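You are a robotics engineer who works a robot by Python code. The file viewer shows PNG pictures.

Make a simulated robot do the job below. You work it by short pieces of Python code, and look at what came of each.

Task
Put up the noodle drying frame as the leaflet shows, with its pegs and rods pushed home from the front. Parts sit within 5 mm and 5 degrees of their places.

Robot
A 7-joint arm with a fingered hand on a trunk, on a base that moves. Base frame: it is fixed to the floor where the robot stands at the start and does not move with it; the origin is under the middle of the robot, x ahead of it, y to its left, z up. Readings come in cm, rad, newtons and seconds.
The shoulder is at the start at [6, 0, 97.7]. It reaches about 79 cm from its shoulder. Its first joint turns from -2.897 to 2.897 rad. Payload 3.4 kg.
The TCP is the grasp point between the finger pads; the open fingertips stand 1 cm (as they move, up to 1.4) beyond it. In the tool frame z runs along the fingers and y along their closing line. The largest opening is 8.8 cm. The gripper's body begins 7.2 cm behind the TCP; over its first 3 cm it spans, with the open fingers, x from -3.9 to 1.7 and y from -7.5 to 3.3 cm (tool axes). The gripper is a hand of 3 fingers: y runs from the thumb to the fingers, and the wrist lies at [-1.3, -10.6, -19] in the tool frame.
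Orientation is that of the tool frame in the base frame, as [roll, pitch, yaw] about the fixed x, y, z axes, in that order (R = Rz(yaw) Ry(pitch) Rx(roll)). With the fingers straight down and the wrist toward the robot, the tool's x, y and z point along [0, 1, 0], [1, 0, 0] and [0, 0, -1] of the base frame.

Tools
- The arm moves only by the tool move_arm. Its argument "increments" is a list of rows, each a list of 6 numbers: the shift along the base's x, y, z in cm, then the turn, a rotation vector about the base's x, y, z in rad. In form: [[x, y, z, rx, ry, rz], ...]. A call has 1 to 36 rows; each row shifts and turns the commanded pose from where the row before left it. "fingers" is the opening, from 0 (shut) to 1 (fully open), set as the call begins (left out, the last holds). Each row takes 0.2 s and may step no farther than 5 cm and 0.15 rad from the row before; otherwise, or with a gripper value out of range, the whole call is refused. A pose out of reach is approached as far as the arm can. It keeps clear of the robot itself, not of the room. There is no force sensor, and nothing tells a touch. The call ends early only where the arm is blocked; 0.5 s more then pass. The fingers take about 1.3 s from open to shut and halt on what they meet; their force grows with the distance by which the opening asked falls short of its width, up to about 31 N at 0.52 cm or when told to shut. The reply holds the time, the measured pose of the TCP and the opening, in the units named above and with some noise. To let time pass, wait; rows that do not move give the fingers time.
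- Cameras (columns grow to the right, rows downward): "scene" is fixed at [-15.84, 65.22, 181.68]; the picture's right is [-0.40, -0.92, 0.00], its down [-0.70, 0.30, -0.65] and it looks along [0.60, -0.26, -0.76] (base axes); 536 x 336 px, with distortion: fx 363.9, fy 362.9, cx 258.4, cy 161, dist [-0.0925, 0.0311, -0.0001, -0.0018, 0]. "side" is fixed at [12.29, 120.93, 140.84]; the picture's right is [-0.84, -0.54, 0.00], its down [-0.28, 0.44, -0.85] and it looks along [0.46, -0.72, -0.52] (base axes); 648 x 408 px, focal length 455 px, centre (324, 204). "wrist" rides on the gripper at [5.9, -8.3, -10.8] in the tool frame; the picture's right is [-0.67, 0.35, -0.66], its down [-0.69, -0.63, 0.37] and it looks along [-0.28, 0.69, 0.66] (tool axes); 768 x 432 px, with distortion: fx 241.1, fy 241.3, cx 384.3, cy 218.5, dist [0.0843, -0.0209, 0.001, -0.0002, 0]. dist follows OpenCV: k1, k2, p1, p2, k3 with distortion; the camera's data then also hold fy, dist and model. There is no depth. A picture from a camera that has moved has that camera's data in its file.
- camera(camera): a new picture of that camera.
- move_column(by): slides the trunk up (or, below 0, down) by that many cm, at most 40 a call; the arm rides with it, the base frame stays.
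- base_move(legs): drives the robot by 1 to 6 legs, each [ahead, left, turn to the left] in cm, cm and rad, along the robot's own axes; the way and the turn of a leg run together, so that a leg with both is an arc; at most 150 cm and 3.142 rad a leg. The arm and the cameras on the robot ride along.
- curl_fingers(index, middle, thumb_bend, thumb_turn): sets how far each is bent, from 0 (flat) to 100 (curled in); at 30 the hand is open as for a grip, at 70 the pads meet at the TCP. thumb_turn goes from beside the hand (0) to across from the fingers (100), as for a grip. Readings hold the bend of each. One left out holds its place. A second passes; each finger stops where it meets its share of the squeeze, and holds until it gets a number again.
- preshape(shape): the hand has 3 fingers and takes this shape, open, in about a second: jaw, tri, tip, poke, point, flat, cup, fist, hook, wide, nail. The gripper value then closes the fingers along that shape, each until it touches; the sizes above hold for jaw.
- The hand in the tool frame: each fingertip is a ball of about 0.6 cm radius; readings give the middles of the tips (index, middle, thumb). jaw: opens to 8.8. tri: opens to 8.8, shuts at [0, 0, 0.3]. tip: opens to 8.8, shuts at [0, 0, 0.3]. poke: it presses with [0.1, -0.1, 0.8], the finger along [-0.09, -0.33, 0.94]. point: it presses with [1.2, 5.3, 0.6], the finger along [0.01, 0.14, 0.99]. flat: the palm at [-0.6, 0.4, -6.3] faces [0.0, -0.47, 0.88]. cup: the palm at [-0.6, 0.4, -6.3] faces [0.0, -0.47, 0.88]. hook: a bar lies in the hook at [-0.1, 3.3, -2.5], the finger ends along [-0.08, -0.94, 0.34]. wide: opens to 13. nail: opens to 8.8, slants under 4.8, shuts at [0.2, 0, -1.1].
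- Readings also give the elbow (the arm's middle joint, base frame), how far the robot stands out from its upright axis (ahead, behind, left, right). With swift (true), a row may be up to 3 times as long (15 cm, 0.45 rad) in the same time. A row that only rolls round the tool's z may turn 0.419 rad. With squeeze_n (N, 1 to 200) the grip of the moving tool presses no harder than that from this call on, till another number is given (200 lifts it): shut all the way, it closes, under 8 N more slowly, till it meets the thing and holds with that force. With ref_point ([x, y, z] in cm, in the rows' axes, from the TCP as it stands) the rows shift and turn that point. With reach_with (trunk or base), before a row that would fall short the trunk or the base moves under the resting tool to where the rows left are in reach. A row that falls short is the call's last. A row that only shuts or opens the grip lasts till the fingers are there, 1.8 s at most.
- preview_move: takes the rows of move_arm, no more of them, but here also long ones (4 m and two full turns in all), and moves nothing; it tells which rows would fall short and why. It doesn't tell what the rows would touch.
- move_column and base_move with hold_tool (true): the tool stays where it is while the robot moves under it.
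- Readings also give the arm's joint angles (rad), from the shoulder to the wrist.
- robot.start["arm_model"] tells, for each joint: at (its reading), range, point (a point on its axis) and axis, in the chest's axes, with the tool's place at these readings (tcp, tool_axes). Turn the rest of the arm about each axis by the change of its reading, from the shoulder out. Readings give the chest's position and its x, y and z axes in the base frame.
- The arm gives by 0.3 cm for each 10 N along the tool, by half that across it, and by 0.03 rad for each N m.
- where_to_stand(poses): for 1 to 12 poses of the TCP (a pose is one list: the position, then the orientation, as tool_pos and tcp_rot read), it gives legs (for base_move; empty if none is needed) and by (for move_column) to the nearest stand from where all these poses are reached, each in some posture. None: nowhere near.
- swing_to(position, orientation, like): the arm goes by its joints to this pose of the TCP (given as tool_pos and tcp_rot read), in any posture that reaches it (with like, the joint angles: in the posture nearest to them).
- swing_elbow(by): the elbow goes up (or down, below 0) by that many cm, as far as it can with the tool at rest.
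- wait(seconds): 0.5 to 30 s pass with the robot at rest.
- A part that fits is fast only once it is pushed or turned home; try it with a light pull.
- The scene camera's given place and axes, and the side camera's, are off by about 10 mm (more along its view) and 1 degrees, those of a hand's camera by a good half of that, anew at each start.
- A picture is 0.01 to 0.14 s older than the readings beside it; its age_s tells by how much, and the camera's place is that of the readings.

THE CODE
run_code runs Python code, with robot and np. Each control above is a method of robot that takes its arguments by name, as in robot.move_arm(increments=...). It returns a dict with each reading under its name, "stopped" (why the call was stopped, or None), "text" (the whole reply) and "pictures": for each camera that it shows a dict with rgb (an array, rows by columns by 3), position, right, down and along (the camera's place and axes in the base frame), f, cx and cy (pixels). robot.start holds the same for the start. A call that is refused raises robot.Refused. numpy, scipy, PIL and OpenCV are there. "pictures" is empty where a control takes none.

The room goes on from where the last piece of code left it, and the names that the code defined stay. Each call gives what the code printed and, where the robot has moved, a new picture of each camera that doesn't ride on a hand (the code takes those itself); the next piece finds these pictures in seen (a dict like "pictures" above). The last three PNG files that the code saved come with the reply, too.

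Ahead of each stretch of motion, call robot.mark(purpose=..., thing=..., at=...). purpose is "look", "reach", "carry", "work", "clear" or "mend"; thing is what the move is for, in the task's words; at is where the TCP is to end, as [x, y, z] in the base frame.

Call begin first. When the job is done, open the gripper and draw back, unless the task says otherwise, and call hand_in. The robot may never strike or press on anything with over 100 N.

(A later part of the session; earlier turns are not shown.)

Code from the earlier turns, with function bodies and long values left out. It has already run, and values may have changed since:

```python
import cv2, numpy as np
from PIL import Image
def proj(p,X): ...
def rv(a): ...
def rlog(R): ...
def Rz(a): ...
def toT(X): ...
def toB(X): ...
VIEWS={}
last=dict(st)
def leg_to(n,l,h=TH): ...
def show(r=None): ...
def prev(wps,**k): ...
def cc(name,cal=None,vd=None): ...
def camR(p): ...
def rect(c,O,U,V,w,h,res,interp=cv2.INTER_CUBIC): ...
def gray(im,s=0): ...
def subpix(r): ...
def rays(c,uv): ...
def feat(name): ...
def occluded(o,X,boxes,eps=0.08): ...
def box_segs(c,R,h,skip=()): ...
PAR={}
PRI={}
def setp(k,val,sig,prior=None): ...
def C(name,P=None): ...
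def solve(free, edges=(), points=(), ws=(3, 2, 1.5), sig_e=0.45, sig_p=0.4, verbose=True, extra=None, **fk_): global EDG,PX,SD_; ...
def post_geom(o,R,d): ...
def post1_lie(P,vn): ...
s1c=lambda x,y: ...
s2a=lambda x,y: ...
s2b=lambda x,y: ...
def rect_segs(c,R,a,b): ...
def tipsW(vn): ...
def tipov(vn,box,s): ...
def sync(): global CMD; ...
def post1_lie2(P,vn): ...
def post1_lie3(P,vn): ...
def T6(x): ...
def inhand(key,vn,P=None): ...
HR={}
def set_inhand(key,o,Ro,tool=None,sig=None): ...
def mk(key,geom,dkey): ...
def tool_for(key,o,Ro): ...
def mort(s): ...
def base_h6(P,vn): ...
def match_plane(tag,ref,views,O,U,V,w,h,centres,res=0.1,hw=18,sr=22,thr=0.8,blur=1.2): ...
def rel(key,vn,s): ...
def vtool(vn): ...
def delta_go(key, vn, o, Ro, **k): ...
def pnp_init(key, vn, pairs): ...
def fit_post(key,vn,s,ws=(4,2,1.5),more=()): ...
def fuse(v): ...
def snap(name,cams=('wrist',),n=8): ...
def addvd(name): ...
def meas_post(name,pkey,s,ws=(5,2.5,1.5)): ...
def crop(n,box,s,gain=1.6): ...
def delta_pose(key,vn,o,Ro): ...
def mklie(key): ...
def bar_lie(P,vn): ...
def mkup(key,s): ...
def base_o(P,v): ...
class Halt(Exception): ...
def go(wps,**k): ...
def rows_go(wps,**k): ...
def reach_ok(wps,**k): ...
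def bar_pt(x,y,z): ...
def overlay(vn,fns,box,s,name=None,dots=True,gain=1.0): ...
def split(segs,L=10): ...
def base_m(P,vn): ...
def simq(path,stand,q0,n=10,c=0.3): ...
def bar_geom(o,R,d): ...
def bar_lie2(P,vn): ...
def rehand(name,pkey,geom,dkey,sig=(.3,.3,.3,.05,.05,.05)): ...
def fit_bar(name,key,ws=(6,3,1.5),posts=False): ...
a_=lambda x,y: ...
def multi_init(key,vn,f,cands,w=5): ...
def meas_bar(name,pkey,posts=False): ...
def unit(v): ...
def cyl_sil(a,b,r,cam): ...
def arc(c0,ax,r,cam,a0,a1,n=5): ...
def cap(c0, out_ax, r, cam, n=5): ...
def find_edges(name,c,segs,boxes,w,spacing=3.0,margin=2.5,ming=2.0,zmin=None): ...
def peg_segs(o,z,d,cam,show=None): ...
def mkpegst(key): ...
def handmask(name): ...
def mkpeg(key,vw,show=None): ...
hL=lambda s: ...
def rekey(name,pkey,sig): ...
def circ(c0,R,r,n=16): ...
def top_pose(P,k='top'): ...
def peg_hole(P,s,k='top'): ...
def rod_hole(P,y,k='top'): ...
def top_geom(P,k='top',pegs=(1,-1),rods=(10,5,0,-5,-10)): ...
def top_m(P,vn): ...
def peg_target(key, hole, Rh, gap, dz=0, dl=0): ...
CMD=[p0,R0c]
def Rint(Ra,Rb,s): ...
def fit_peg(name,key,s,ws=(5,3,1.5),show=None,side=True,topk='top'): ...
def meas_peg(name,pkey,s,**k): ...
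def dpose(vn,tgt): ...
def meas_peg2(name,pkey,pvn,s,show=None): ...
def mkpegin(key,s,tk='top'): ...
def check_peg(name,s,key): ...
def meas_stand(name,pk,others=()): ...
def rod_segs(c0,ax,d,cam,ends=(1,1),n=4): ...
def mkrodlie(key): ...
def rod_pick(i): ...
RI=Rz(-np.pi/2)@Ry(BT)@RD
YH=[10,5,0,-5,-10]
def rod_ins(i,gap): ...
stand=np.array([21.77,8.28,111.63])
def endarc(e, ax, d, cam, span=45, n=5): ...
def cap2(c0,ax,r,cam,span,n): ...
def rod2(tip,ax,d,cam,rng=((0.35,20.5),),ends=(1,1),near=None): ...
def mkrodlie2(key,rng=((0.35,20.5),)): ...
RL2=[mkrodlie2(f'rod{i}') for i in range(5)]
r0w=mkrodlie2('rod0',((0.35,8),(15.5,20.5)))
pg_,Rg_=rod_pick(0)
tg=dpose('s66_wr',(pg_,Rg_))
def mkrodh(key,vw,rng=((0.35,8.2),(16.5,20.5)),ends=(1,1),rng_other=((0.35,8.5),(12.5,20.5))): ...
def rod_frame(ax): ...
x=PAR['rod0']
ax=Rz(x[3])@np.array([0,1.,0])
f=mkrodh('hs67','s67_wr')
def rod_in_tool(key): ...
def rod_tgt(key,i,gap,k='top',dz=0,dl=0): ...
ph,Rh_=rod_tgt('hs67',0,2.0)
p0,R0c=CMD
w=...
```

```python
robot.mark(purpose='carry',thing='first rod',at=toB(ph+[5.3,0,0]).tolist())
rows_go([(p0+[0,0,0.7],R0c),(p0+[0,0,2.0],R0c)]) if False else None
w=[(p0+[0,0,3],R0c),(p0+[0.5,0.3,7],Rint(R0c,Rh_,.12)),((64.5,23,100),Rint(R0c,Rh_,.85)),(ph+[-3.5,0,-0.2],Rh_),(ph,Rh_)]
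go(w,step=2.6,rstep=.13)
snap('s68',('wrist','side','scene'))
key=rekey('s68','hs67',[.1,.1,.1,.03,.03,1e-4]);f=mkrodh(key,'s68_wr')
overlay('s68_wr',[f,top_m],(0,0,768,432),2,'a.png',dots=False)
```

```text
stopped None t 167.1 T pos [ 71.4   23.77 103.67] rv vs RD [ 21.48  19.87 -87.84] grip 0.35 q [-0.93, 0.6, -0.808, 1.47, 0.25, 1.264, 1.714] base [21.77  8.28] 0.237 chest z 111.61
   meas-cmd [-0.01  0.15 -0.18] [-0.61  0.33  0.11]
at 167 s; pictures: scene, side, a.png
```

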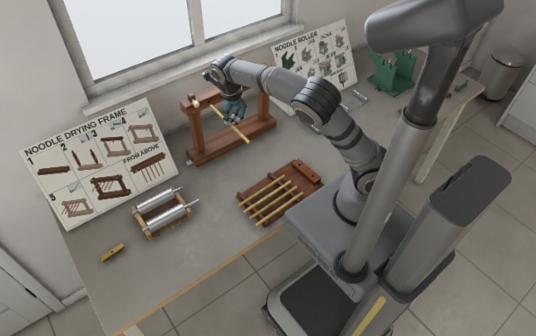

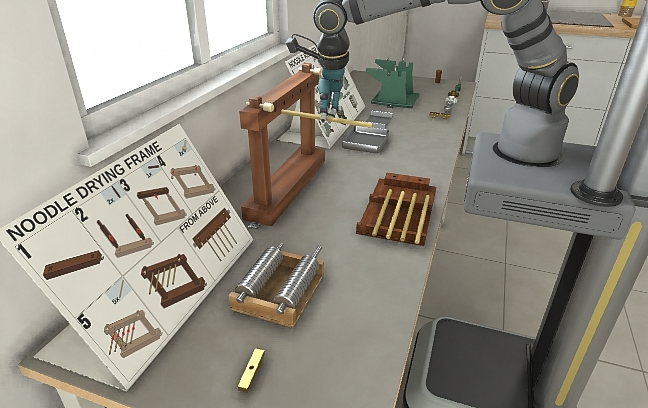

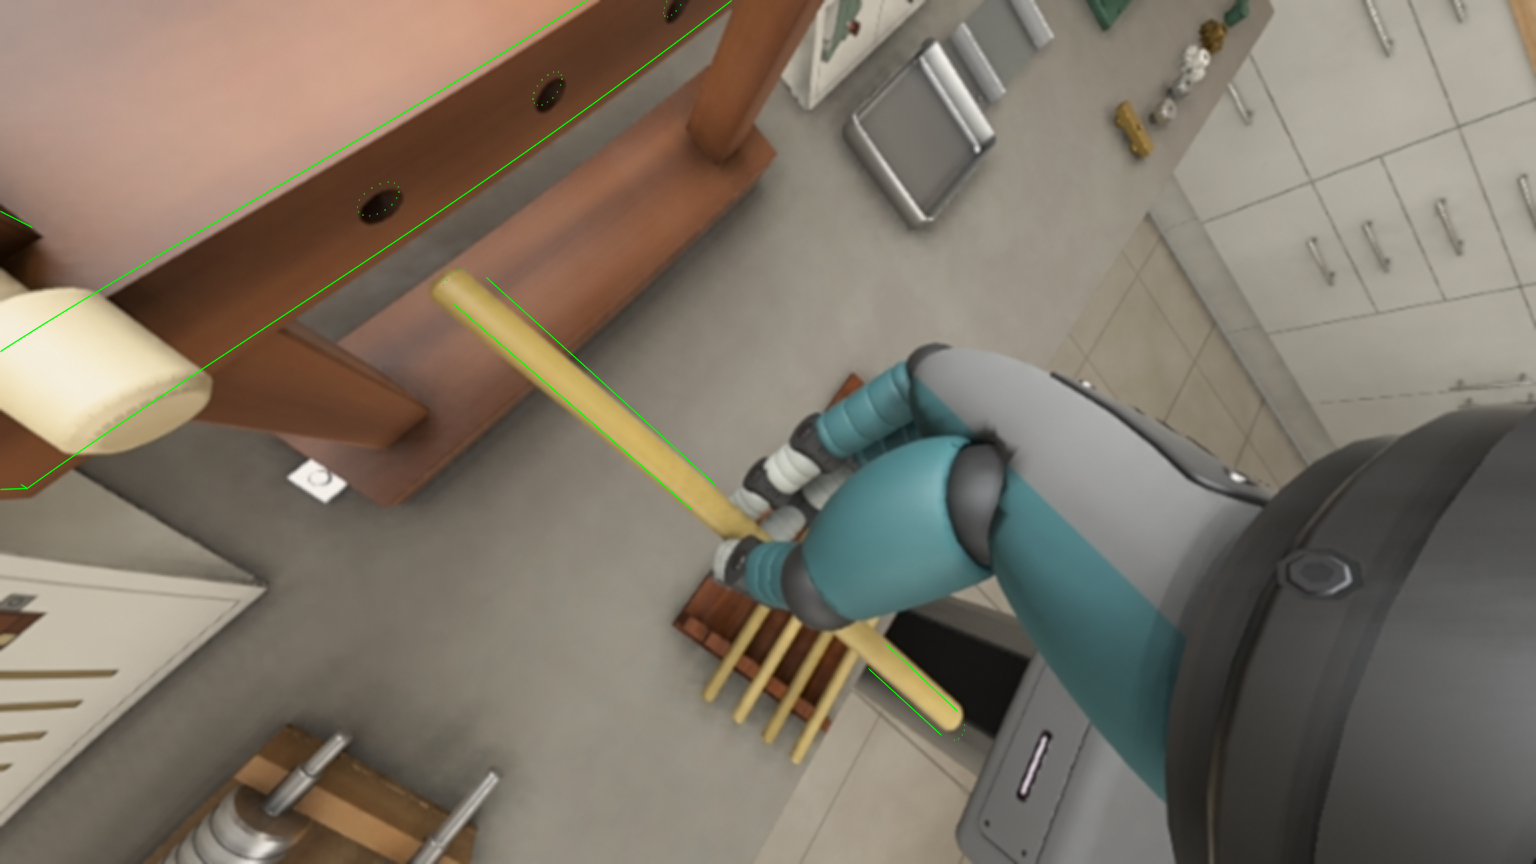

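```python
def pegboxes(P,k='top'):
    out=[]
    for s in(1,-1):
        h,R=peg_hole(P,s,k);out.append((h-R[:,0]*1.6,R,np.array([1.4,1.05,1.05])))
    return out
INS=[]   # installed rods: keys
def rodbox(tip,R,L): return (tip-R[:,2]*L/2,R,np.array([.6,.6,L/2+.1]))
def fit_rod(name,key,i,tk='top',depth=None,ws=(5,3,1.5),free_top=False,box=None,first=True):
    vn=name+'_wr'
    a0=0.35 if depth is None else depth+0.5
    fr=mkrodh(key,vn,rng=((a0,8.2),(16.5,20.5)),ends=(depth is None,1),rng_other=((a0,8.5),(12.5,20.5)))
    def occ(P):
        o,R=inhand(key,vn,P);p,Rt=VIEWS[vn]['tool']
        b=[rodbox(o,R,20.8),(p+Rt@[-0.3,-1,-5],Rt,np.array([2.2,5.5,5.8]))]
        return b
    def insb(P):
        out=[]
        for j in range(i):
            h,R=rod_hole(P,YH[j],tk);out.append((h-R[:,0]*9,R,np.array([9,.65,.75])))
        return out
    def rodv(P,v):
        a,b=fr(P,v);return a,b+top_geom(P,tk)[1]+pegboxes(P,tk)+insb(P)
    def topv(P,v):
        a,b=top_geom(P,tk,pegs=(),rods=YH[i:] if depth is None else YH[i+1:]);return a,b+pegboxes(P,tk)+occ(P)+insb(P)
    if first:
        solve(['vd_'+vn],edges=[(vn,topv)],ws=(6,3),verbose=False,margin=1.0,spacing=3)
        solve([key],edges=[(vn,rodv),(name+'_si',rodv),(name+'_sc',rodv)],ws=(8,4),verbose=False,margin=1.0,spacing=3)
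    solve([key,'vd_'+vn]+([tk] if free_top else []),edges=[(vn,rodv),(vn,topv),(name+'_si',rodv),(name+'_sc',rodv),(name+'_si',topv),(name+'_sc',topv)],ws=(3,1.5),margin=1.0,spacing=2,verbose=2)
    o,R=inhand(key,vn);h,Rh=rod_hole(PAR,YH[i],tk)
    print('tip-hole',o-h,'axis-hole axis (deg)',np.degrees(R[:,2]-Rh[:,0])[1:],'hole',h);rod_in_tool(key)
    u=proj(C(vn),h)[0].round().astype(int);s=proj(C(name+'_si'),h)[0].round().astype(int)
    x0,y0=max(0,u[0]-70),max(0,u[1]-50)
    A=overlay(vn,[rodv,topv],(x0,y0,x0+180,y0+140),5,gain=1.4,dots=False)
    B=overlay(name+'_si',[rodv,topv],(s[0]-15,s[1]-22,s[0]+41,s[1]+28),14,gain=1.3,dots=False)
    Image.fromarray(np.hstack([A,B])).save('a.png')
    return rodv,topv
PRI['vd_s68_wr']=(np.zeros(6),np.array([.15,.15,.15,.002,.002,.002]))
print(PRI['top'])
rodv,topv=fit_rod('s68','hs68',0)
```

```text
(array([0., 0., 0., 0., 0., 0.]), array([0.3 , 0.3 , 0.06, 0.  , 0.02, 0.02]))
s68_wr:rodv n88 0.24; s68_wr:topv n108 0.09; s68_si:rodv n72 1.12; s68_sc:rodv n48 0.46; s68_si:topv n205 0.19; s68_sc:topv n142 0.59
hs68 [10.19 -0.15  0.42  3.52 -1.93 -0.  ] +- [0.01 0.01 0.02 1.56 0.07 0.01]
vd_s68_wr [ 0.19 -0.09 -0.18 -0.06 -0.5  -0.03] +- [0.01 0.01 0.01 0.08 0.06 0.04]
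tip-hole [-1.71  0.24 -0.59] axis-hole axis (deg) [ 1.06 -1.51] hole [ 83.5   23.75 104.02]
tip in tool [10.19 -0.15  0.42] axis [1.   0.   0.04] at the pinch [-0.1  -0.19 -0.04]
at 167 s; pictures: a.png
```

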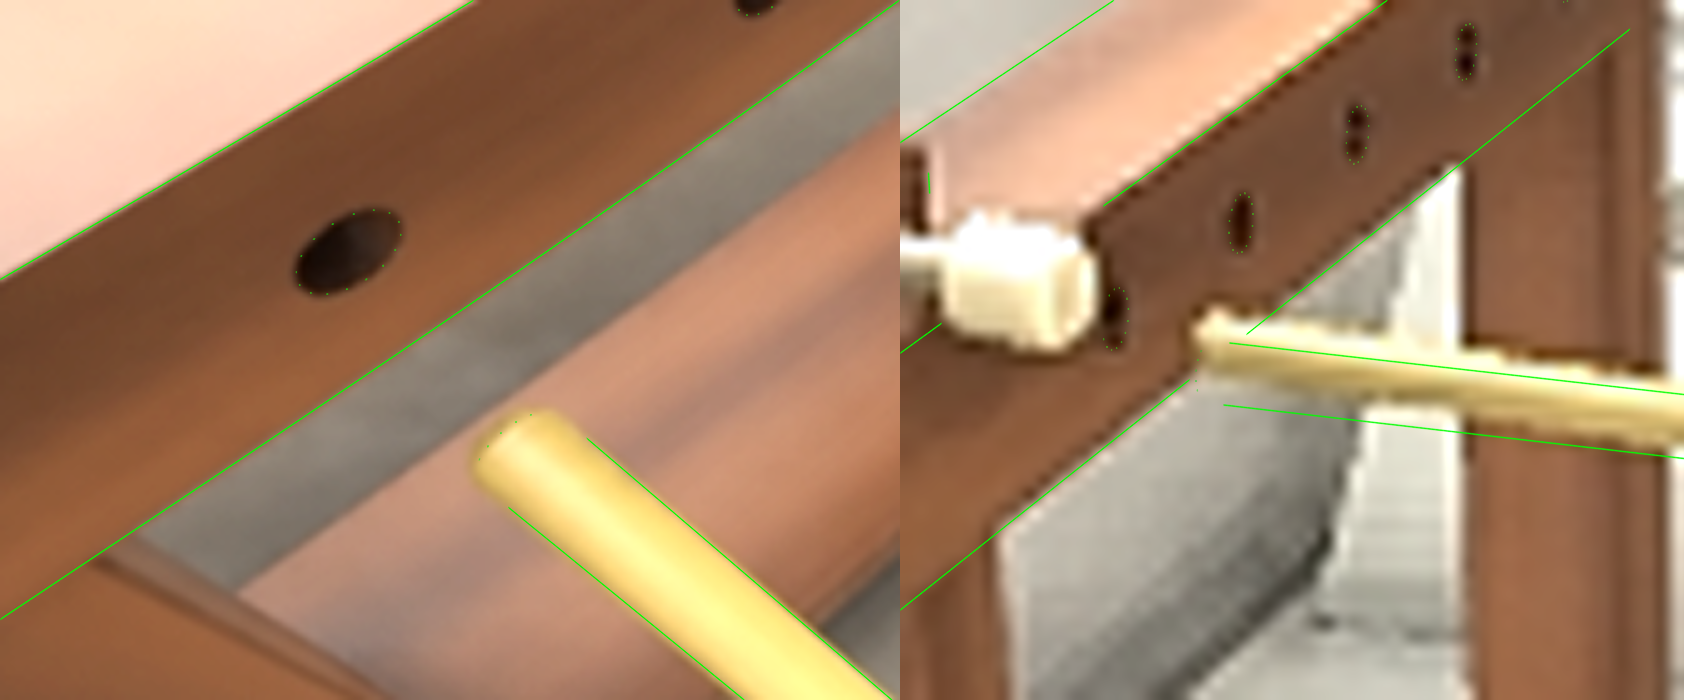

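```python
SG=[.1,.12,.12,1e-4,.05,.05]
key=rekey('s68','hs67',[.1,.5,.5,1e-4,.05,.05])
PAR['vd_s68_wr']=np.zeros(6)
rodv,topv=fit_rod('s68','hs68',0)
```

```text
s68_wr:rodv n88 0.35; s68_wr:topv n108 0.19; s68_si:rodv n73 0.24; s68_sc:rodv n48 0.30; s68_si:topv n204 0.19; s68_sc:topv n142 0.59
hs68 [10.05 -0.44  0.    0.    0.22 -1.67] +- [0.01 0.02 0.03 0.01 0.1  0.08]
vd_s68_wr [ 0.19 -0.1  -0.15 -0.01 -0.36  0.02] +- [0.01 0.01 0.01 0.08 0.06 0.04]
tip-hole [-1.86  0.32 -0.09] axis-hole axis (deg) [1.55 0.99] hole [ 83.5   23.75 104.02]
tip in tool [10.05 -0.44  0.  ] axis [ 1.   -0.02  0.01] at the pinch [-0.1  -0.21 -0.06]
at 167 s; pictures: a.png
```

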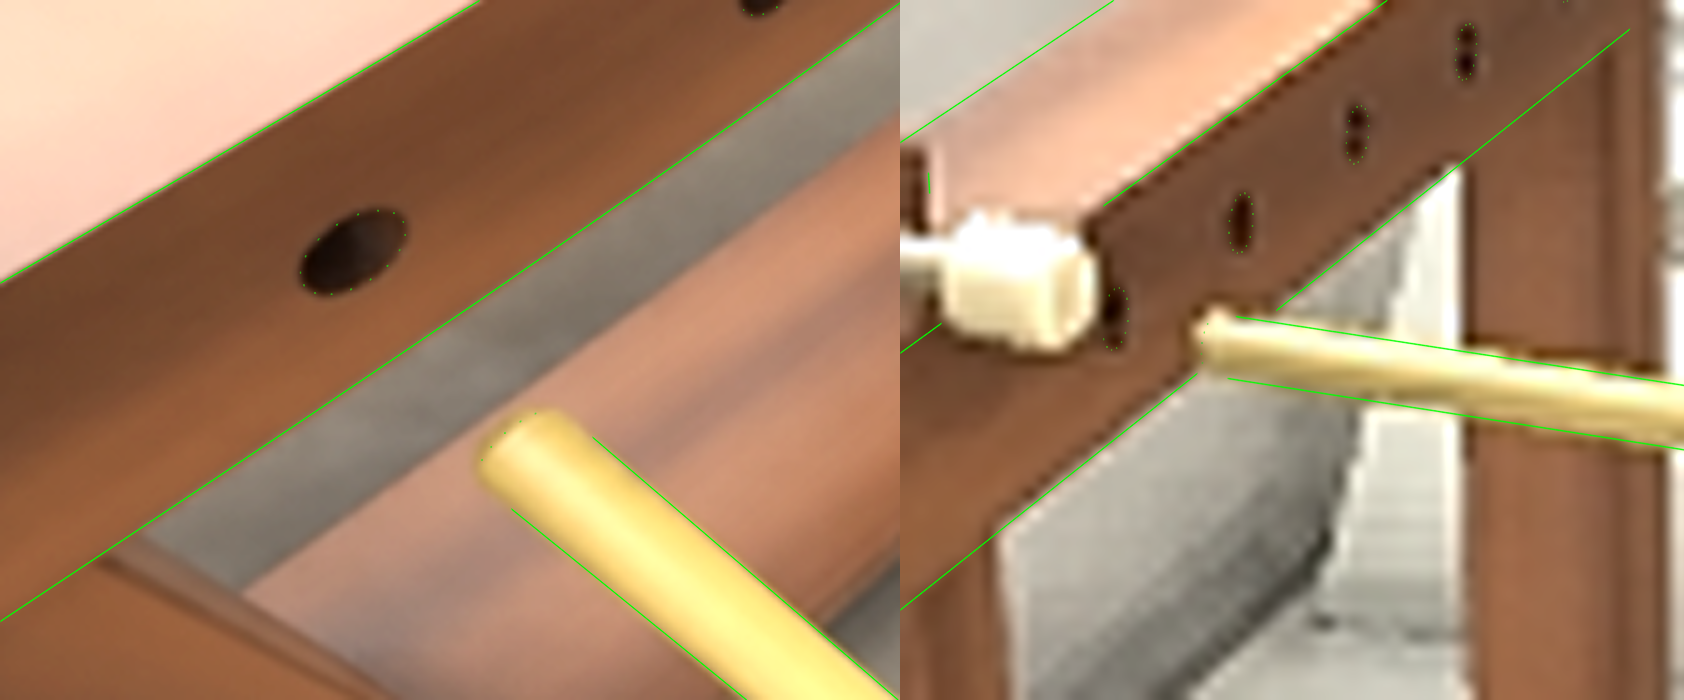

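```python
tg=dpose('s68_wr',rod_tgt('hs68',0,0.4));print(tg[0]-CMD[0],np.degrees(rlog(tg[1]@CMD[1].T)))
go([tg],step=0.6)
def meas_rod(name,pkey,pvn,i,adv=None,**k):
    snap(name,('wrist','side','scene'));key=rekey(name,pkey,SG);vn=name+'_wr'
    PAR['vd_'+vn]=PAR['vd_'+pvn].copy();PRI['vd_'+vn]=(PAR['vd_'+pvn].copy(),np.array([.08,.08,.08,.0015,.0015,.0015]))
    fit_rod(name,key,i,**k);return key,vn
key,vn=meas_rod('s69','hs68','s68_wr',0)
print(last['fingertips'])
```

```text
[ 1.45 -0.04  0.25] [ 0.62  1.   -1.54]
stopped None t 168.2 T pos [ 72.8   23.67 104.03] rv vs RD [ 21.55  20.86 -89.49] grip 0.35 q [-0.862, 0.658, -0.789, 1.363, 0.288, 1.326, 1.712] base [21.77  8.28] 0.237 chest z 111.61
   meas-cmd [-0.06  0.09 -0.08] [-0.64  0.32  0.13]
s69_wr:rodv n90 0.26; s69_wr:topv n148 0.22; s69_si:rodv n72 0.21; s69_sc:rodv n48 0.70; s69_si:topv n172 0.17; s69_sc:topv n135 0.47
hs69 [10.06 -0.42  0.02  0.    0.12 -0.1 ] +- [0.01 0.02 0.02 0.01 0.11 0.08]
vd_s69_wr [ 0.21 -0.02 -0.12 -0.07 -0.54  0.  ] +- [0.   0.01 0.01 0.06 0.05 0.03]
tip-hole [-0.41 -0.03  0.17] axis-hole axis (deg) [-0.08  0.37] hole [ 83.5   23.75 104.02]
tip in tool [10.06 -0.42  0.02] axis [ 1.   -0.02  0.  ] at the pinch [-0.1  -0.17 -0.02]
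[[0.53, 0.59, 0.42], [-0.86, 0.72, 0.33], [0.1, -1.0, 0.22]]
at 168 s; pictures: scene, side, a.png
```

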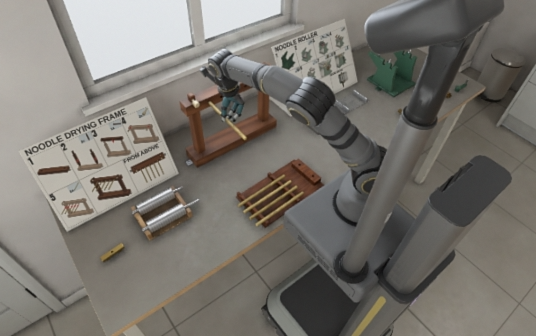

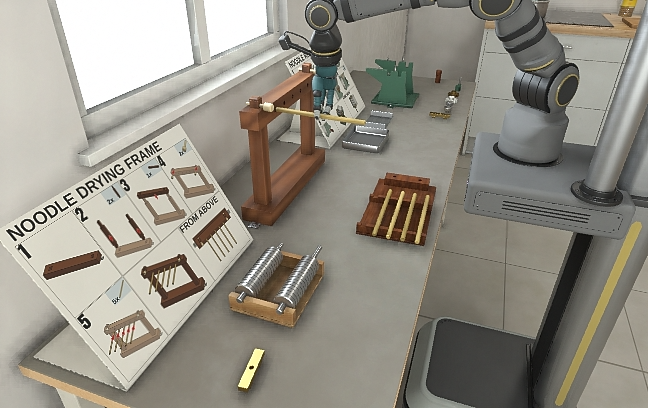

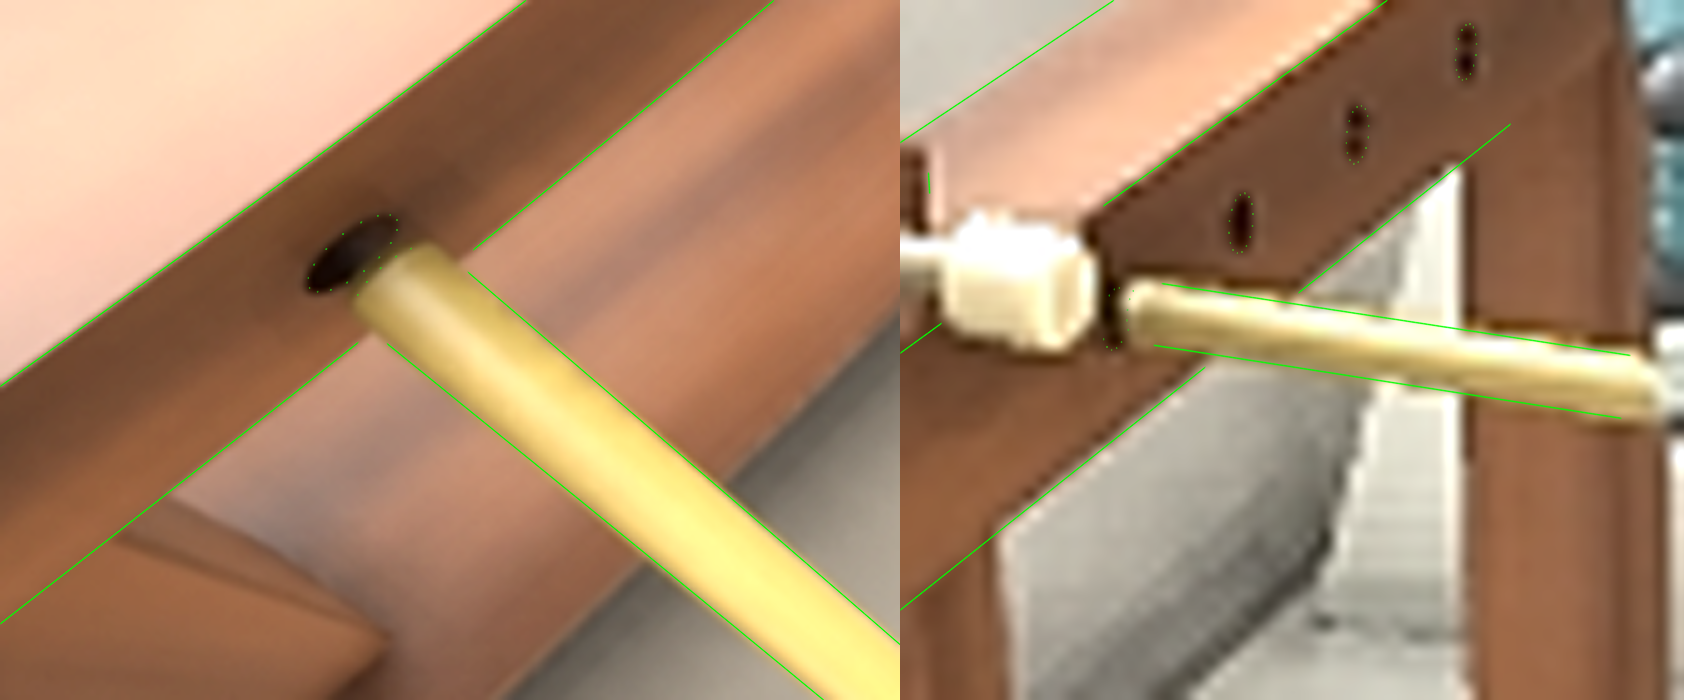

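```python
robot.mark(purpose='work',thing='first rod',at=toB(CMD[0]+[3.8,0,0]).tolist())
t0=dpose('s69_wr',rod_tgt('hs69',0,0.2));print(t0[0]-CMD[0],np.degrees(rlog(t0[1]@CMD[1].T)))
axh=rod_hole(PAR,10)[1][:,0]
rows_go([(t0[0]+axh*d,t0[1]) for d in(0,0.15,0.35,0.65,1.0)])
def meas_in(name,pkey,pvn,i,depth):
    snap(name,('wrist','side','scene'));key=rekey(name,pkey,[.3,.15,.15,1e-4,.05,.05]);vn=name+'_wr';tk='top'+name
    PAR['vd_'+vn]=PAR['vd_'+pvn].copy();PRI['vd_'+vn]=(PAR['vd_'+pvn].copy(),np.array([.06,.06,.06,.001,.001,.001]))
    setp(tk,PAR['top'],np.array([.6,.2,.04,.002,.03,.03]))
    def tf(P,v):
        a,b=top_geom(P,tk,pegs=(),rods=YH[i+1:]);return a,b+pegboxes(P,tk)
    solve([tk],edges=[(name+'_si',tf),(name+'_sc',tf)],ws=(4,2,1.5),verbose=False)
    fit_rod(name,key,i,tk=tk,depth=depth,free_top=True,first=False)
    print('hole moved',rod_hole(PAR,YH[i],tk)[0]-rod_hole(PAR,YH[i])[0])
    return key,vn
key,vn=meas_in('s70','hs69','s69_wr',0,0.8)
```

```text
[ 0.21  0.01 -0.11] [0.16 0.37 0.08]
stopped None t 169.6 T pos [ 74.06  23.73 103.99] rv vs RD [ 21.43  21.45 -89.56] grip 0.35 q [-0.815, 0.702, -0.771, 1.288, 0.309, 1.36, 1.698] base [21.77  8.28] 0.237 chest z 111.61
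   meas-cmd [-0.01  0.13 -0.02] [-0.49  0.39  0.05]
s70_wr:rodv n86 0.21; s70_wr:topv n141 0.09; s70_si:rodv n65 0.19; s70_sc:rodv n41 0.21; s70_si:topv n161 0.17; s70_sc:topv n124 0.49
hs70 [10.13 -0.35  0.03 -0.    0.01  0.4 ] +- [0.03 0.02 0.03 0.01 0.1  0.08]
vd_s70_wr [ 0.18 -0.14 -0.05 -0.11 -0.5   0.  ] +- [0.02 0.02 0.02 0.05 0.05 0.04]
tops70 [ 0.62 -0.14 -0.    0.02  0.92 -0.04] +- [0.02 0.03 0.02 0.05 0.08 0.05]
tip-hole [ 0.14 -0.05 -0.04] axis-hole axis (deg) [-0.35  1.35] hole [ 84.11  23.64 104.09]
tip in tool [10.13 -0.35  0.03] axis [ 1.   -0.02  0.  ] at the pinch [-0.1  -0.16 -0.02]
hole moved [ 0.61 -0.11  0.07]
at 170 s; pictures: scene, side, a.png
```

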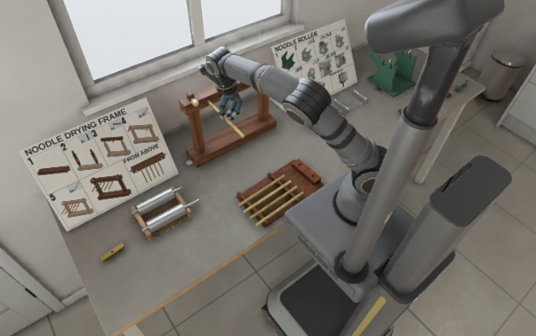

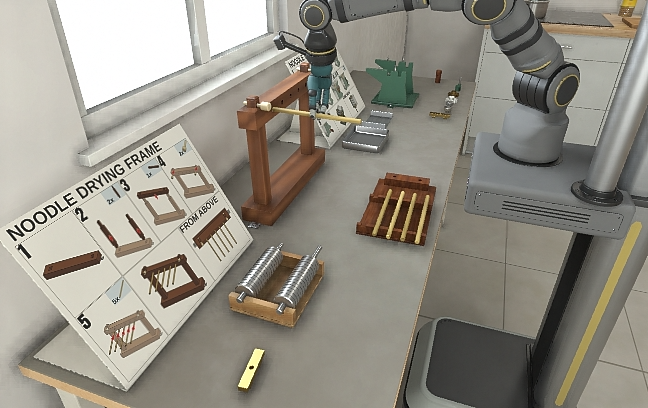

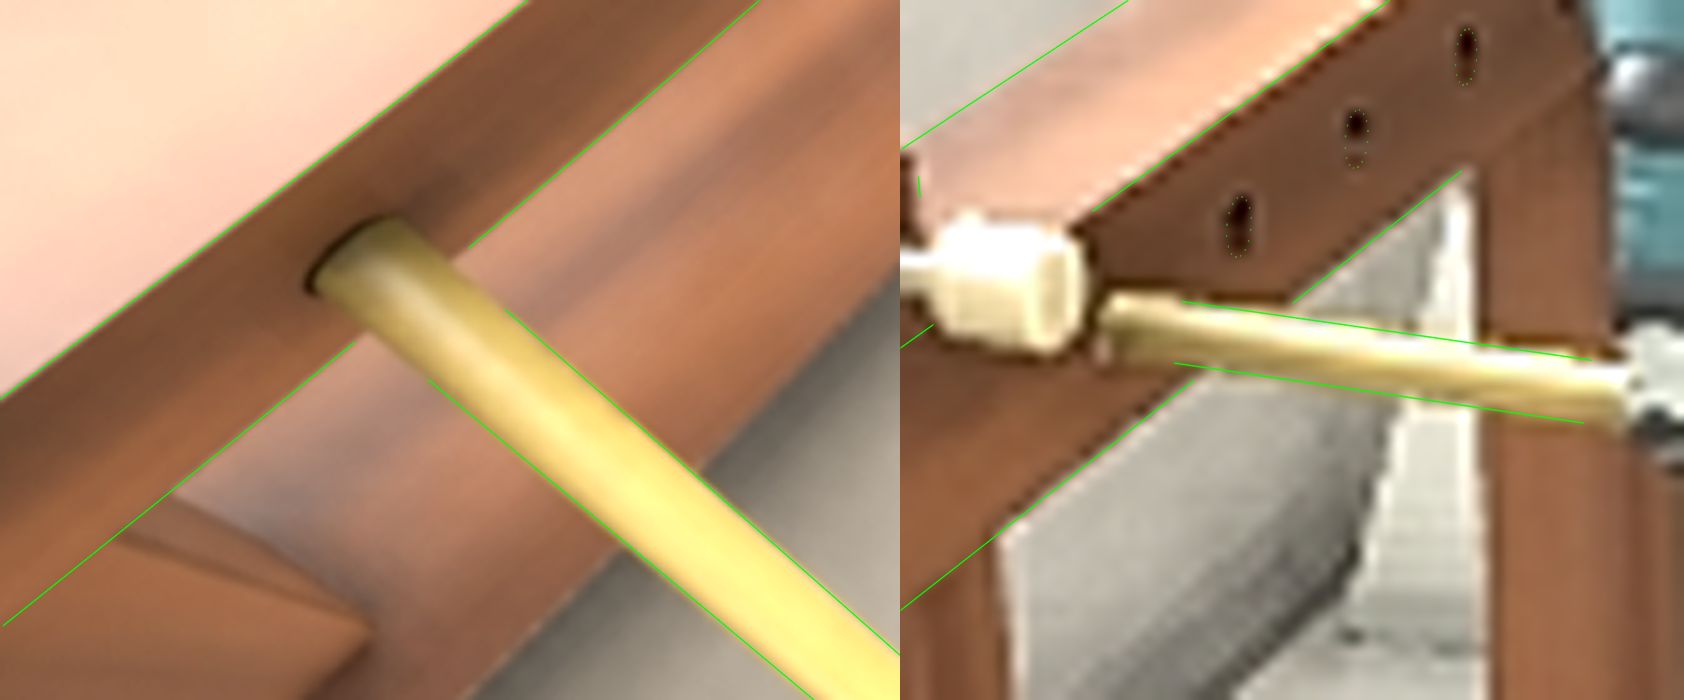

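```python
def holezoom(vn,i,tk,w=22,s=18,gain=1.8):
    h=rod_hole(PAR,YH[i],tk)[0];u=proj(C(vn),h)[0].round().astype(int)
    return crop(vn,(u[0]-w,u[1]-w,u[0]+w,u[1]+w),s,gain)
def holerect(vn,i,tk,half=1.0,N=500,gain=2.0,off=0.0):
    # the picture laid onto the bar's front face: left is left, up is up
    h,R=rod_hole(PAR,YH[i],tk);g=np.linspace(half,-half,N);Y,Z=np.meshgrid(g,g)
    X=h+off*R[:,0]+Y.reshape(-1,1)*R[:,1]+Z.reshape(-1,1)*R[:,2];uv=proj(C(vn),X).reshape(N,N,2).astype(np.float32)
    im=cv2.remap(np.clip(VIEWS[vn]['rgb']*gain,0,255).astype(np.uint8),uv[...,0],uv[...,1],cv2.INTER_CUBIC).copy()
    cv2.circle(im,(N//2,N//2),int(N/2*0.5/half),(0,255,0),1,cv2.LINE_AA);return im
Image.fromarray(np.hstack([holezoom('s69_wr',0,'top'),holezoom('s70_wr',0,'tops70')])).save('a.png')
Image.fromarray(np.hstack([holerect('s68_wr',0,'top'),holerect('s69_wr',0,'top'),holerect('s70_wr',0,'tops70')])).save('b.png')
print(last['fingertips'])
```

```text
[[0.46, 0.59, 0.46], [-0.86, 0.72, 0.33], [0.1, -1.0, 0.22]]
at 170 s; pictures: a.png, b.png
```

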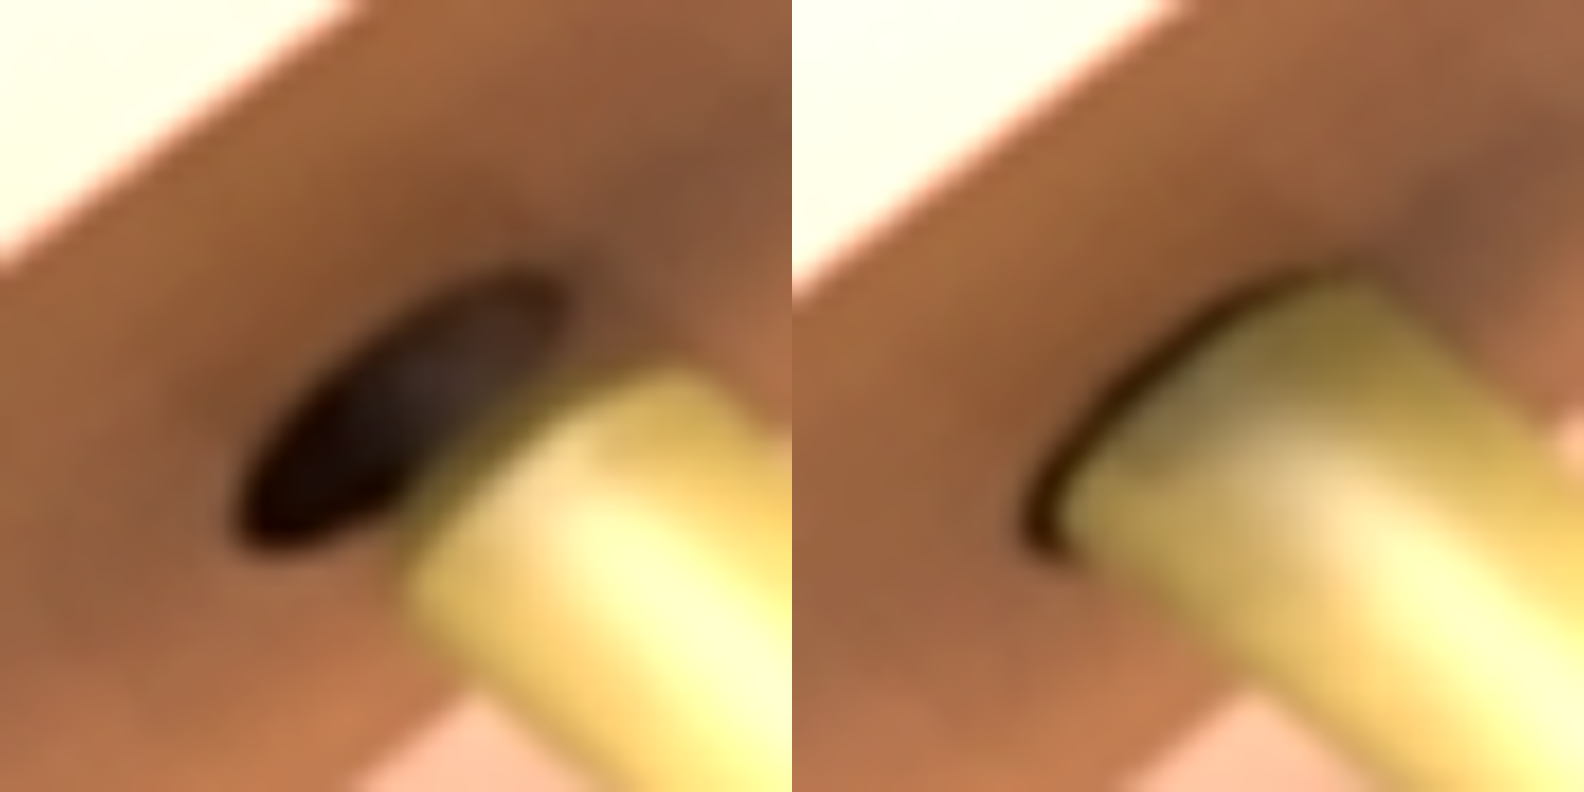

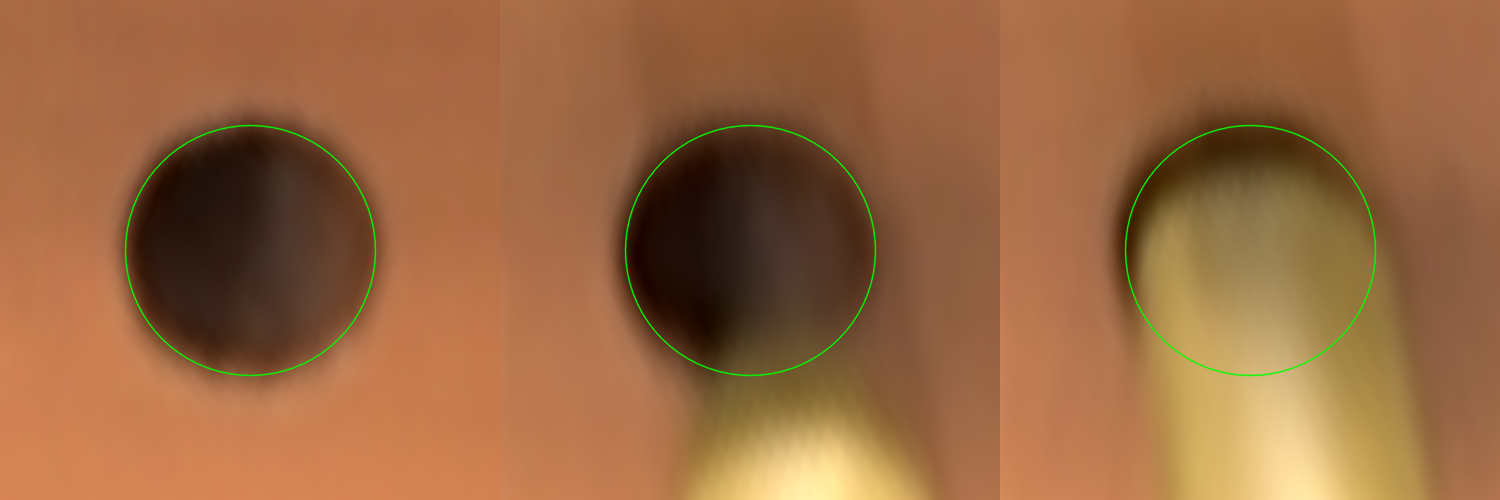

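```python
rows_go([(CMD[0]+[0.02,0.05,0.06],None),(CMD[0]+[0.05,0.10,0.13],None),(CMD[0]+[0.05,0.10,0.13],None)])
key,vn=meas_in('s71','hs70','s70_wr',0,0.8)
Image.fromarray(np.hstack([holezoom('s71_wr',0,'tops71',s=12)[:500],holerect('s71_wr',0,'tops71')])).save('b.png')
```

```text
stopped None t 170.3 T pos [ 74.25  23.72 104.13] rv vs RD [ 21.53  21.35 -89.59] grip 0.35 q [-0.808, 0.71, -0.77, 1.271, 0.312, 1.368, 1.7] base [21.78  8.27] 0.237 chest z 111.61
   meas-cmd [ 0.13  0.02 -0.01] [-0.5   0.28 -0.01]
s71_wr:rodv n87 0.22; s71_wr:topv n193 0.14; s71_si:rodv n65 0.21; s71_sc:rodv n37 0.43; s71_si:topv n137 0.13; s71_sc:topv n118 0.50
hs71 [10.16 -0.2   0.21 -0.   -1.    0.77] +- [0.03 0.02 0.03 0.01 0.1  0.08]
vd_s71_wr [ 0.21 -0.14 -0.11 -0.12 -0.44  0.02] +- [0.02 0.03 0.02 0.05 0.05 0.05]
tops71 [ 0.13 -0.12 -0.02 -0.06 -0.56  0.01] +- [0.02 0.03 0.02 0.05 0.08 0.05]
tip-hole [ 1.02 -0.05 -0.02] axis-hole axis (deg) [-0.63 -1.3 ] hole [ 83.55  23.66 104.  ]
tip in tool [10.16 -0.2   0.21] axis [ 1.   -0.    0.02] at the pinch [-0.1  -0.16 -0.01]
hole moved [ 0.06 -0.09 -0.02]
at 170 s; pictures: scene, side, a.png, b.png
```

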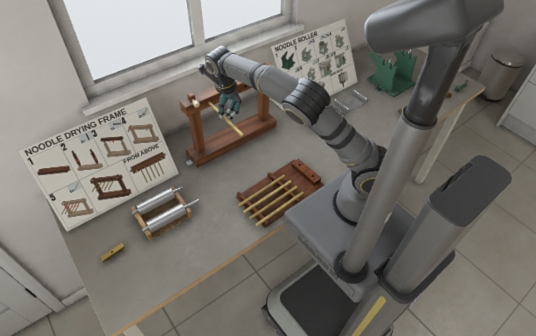

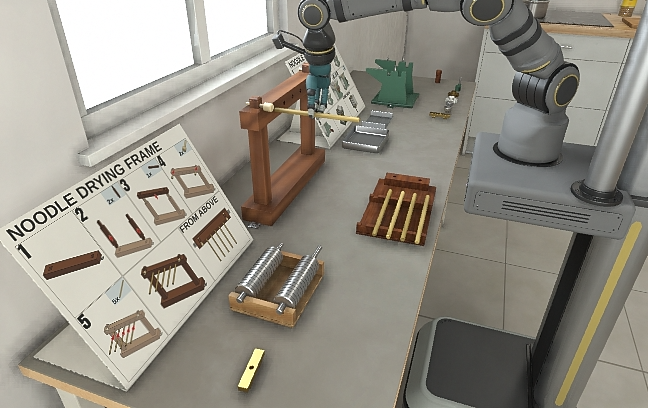

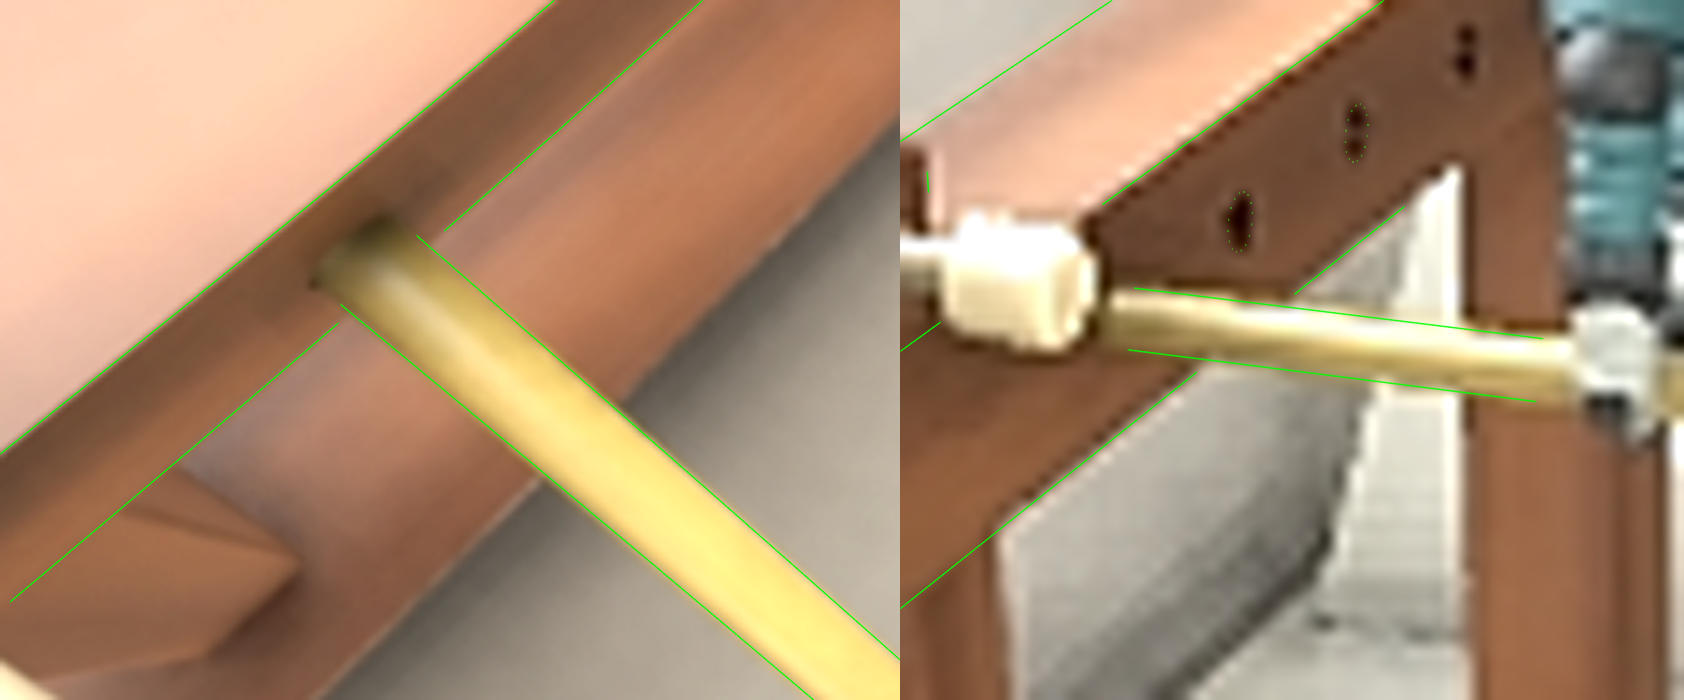

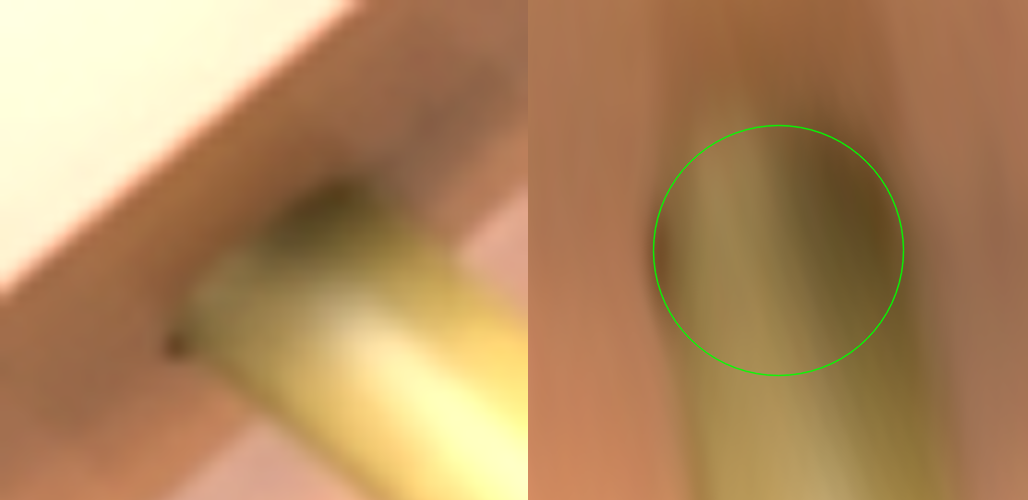

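```python
def push_line(key,vn,i,tk,depths):
    # keep the hand's turn; bring the pinch onto the hole's axis while the tip goes to the given depths
    o,R=inhand(key,vn);h,Rh=rod_hole(PAR,YH[i],tk);ax=Rh[:,0];L=PAR[key][0]+0.1
    pin=o-R[:,2]*L;return [CMD[0]+(h+ax*(d-L))-pin for d in depths]
P_=push_line('hs71','s71_wr',0,'tops71',[1.3,1.8,2.3,2.8,3.2]);print(np.array(P_)-CMD[0])
rows_go([(p+[0,0,0.04],None) for p in P_])
key,vn=meas_in('s72','hs71','s71_wr',0,3.2)
```

```text
[[ 0.28 -0.06 -0.2 ]
 [ 0.78 -0.06 -0.2 ]
 [ 1.28 -0.06 -0.19]
 [ 1.78 -0.06 -0.19]
 [ 2.18 -0.06 -0.18]]
stopped None t 171.7 T pos [ 76.42  23.8  103.85] rv vs RD [ 21.46  21.43 -89.67] grip 0.35 q [-0.726, 0.798, -0.744, 1.124, 0.344, 1.419, 1.693] base [21.77  8.28] 0.237 chest z 111.61
   meas-cmd [ 0.13  0.16 -0.15] [-0.49  0.39 -0.06]
s72_wr:rodv n83 0.29; s72_wr:topv n210 0.26; s72_si:rodv n52 0.23; s72_sc:rodv n31 0.27; s72_si:topv n104 0.12; s72_sc:topv n104 0.56
hs72 [10.21 -0.29 -0.03  0.    1.43 -0.55] +- [0.04 0.03 0.04 0.01 0.14 0.1 ]
vd_s72_wr [ 0.13 -0.17 -0.09 -0.06 -0.44  0.  ] +- [0.02 0.03 0.02 0.05 0.05 0.05]
tops72 [ 0.11 -0.14  0.   -0.2  -0.53 -0.12] +- [0.02 0.03 0.02 0.06 0.08 0.05]
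tip-hole [ 3.24 -0.09 -0.05] axis-hole axis (deg) [-0.75  0.2 ] hole [ 83.56  23.65 104.  ]
tip in tool [10.21 -0.29 -0.03] axis [ 1.   -0.01 -0.  ] at the pinch [-0.1  -0.14  0.  ]
hole moved [ 0.06 -0.1  -0.02]
at 172 s; pictures: scene, side, a.png
```

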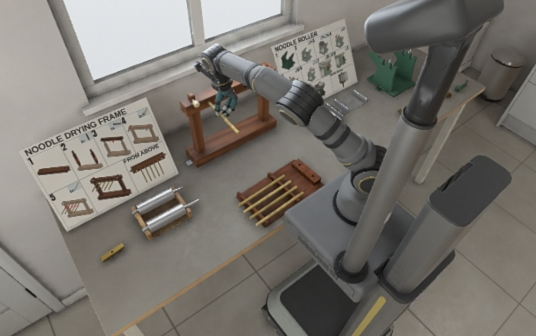

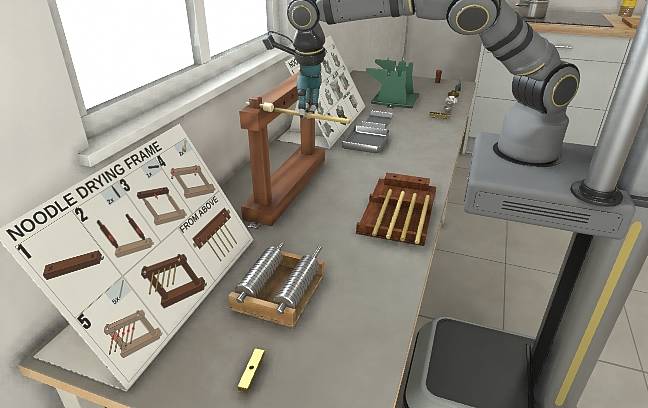

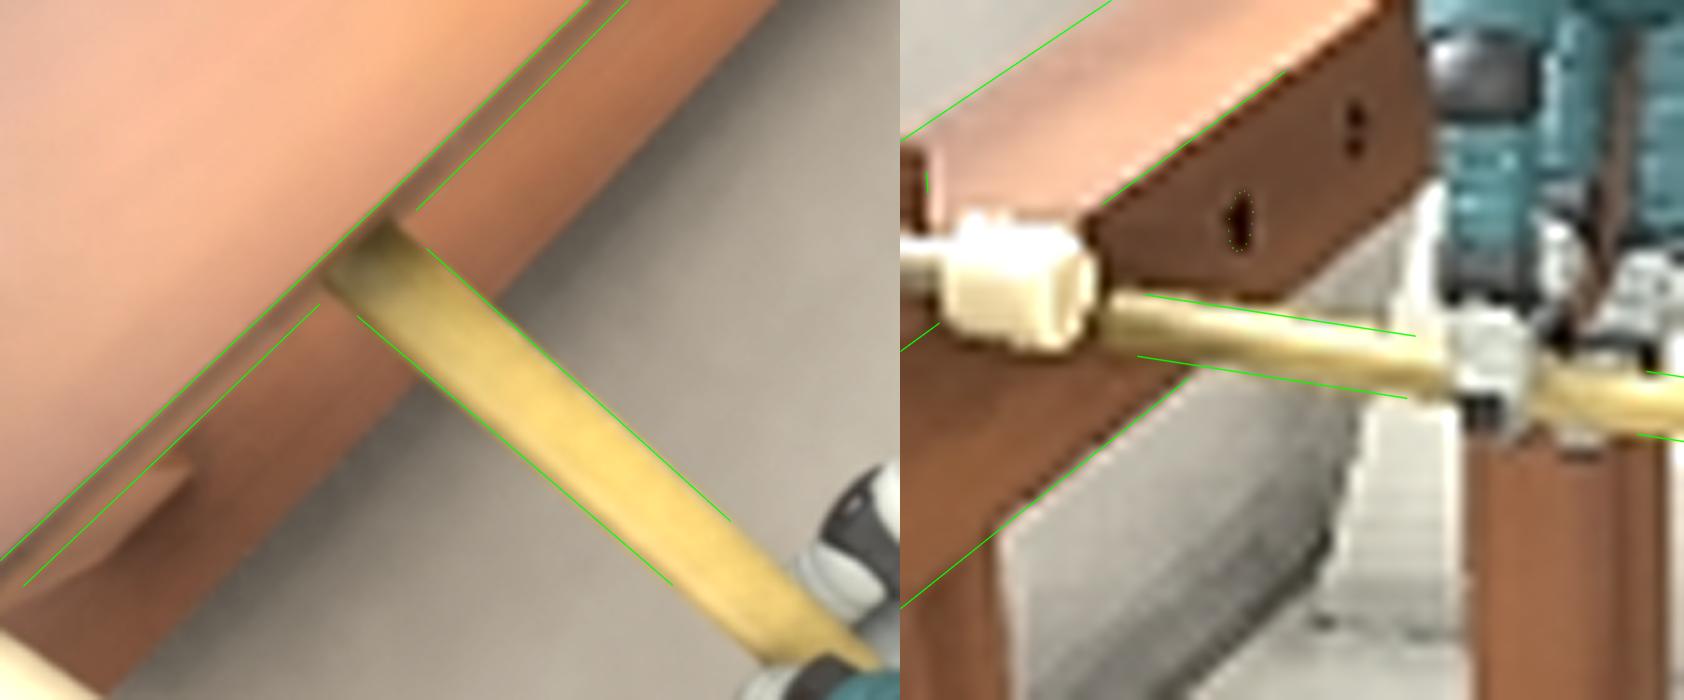

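```python
p=CMD[0]
rows_go([(p+[0.4,-0.05,0.02],None),(p+[0.75,-0.08,0.04],None),(p+[1.0,-0.1,0.05],None)])
key,vn=meas_in('s73','hs72','s72_wr',0,4.0)
```

```text
stopped None t 172.7 T pos [ 77.3   23.66 104.03] rv vs RD [ 21.43  21.36 -89.56] grip 0.35 q [-0.688, 0.836, -0.733, 1.049, 0.356, 1.45, 1.689] base [21.77  8.28] 0.237 chest z 111.61
   meas-cmd [ 0.01  0.12 -0.02] [-0.55  0.34  0.05]
s73_wr:rodv n58 0.20; s73_wr:topv n230 0.23; s73_si:rodv n53 0.21; s73_sc:rodv n31 0.35; s73_si:topv n98 0.14; s73_sc:topv n99 0.50
hs73 [10.11 -0.35  0.09 -0.   -0.94 -0.23] +- [0.03 0.03 0.04 0.01 0.14 0.1 ]
vd_s73_wr [ 0.19 -0.15 -0.03 -0.05 -0.44  0.  ] +- [0.02 0.03 0.02 0.05 0.05 0.05]
tops73 [ 0.64 -0.15  0.01 -0.12  0.74 -0.11] +- [0.02 0.03 0.02 0.05 0.08 0.05]
tip-hole [ 3.47 -0.06 -0.06] axis-hole axis (deg) [-0.04  0.72] hole [ 84.13  23.64 104.07]
tip in tool [10.11 -0.35  0.09] axis [ 1.   -0.02  0.01] at the pinch [-0.1  -0.16 -0.04]
hole moved [ 0.63 -0.11  0.06]
at 173 s; pictures: scene, side, a.png
```

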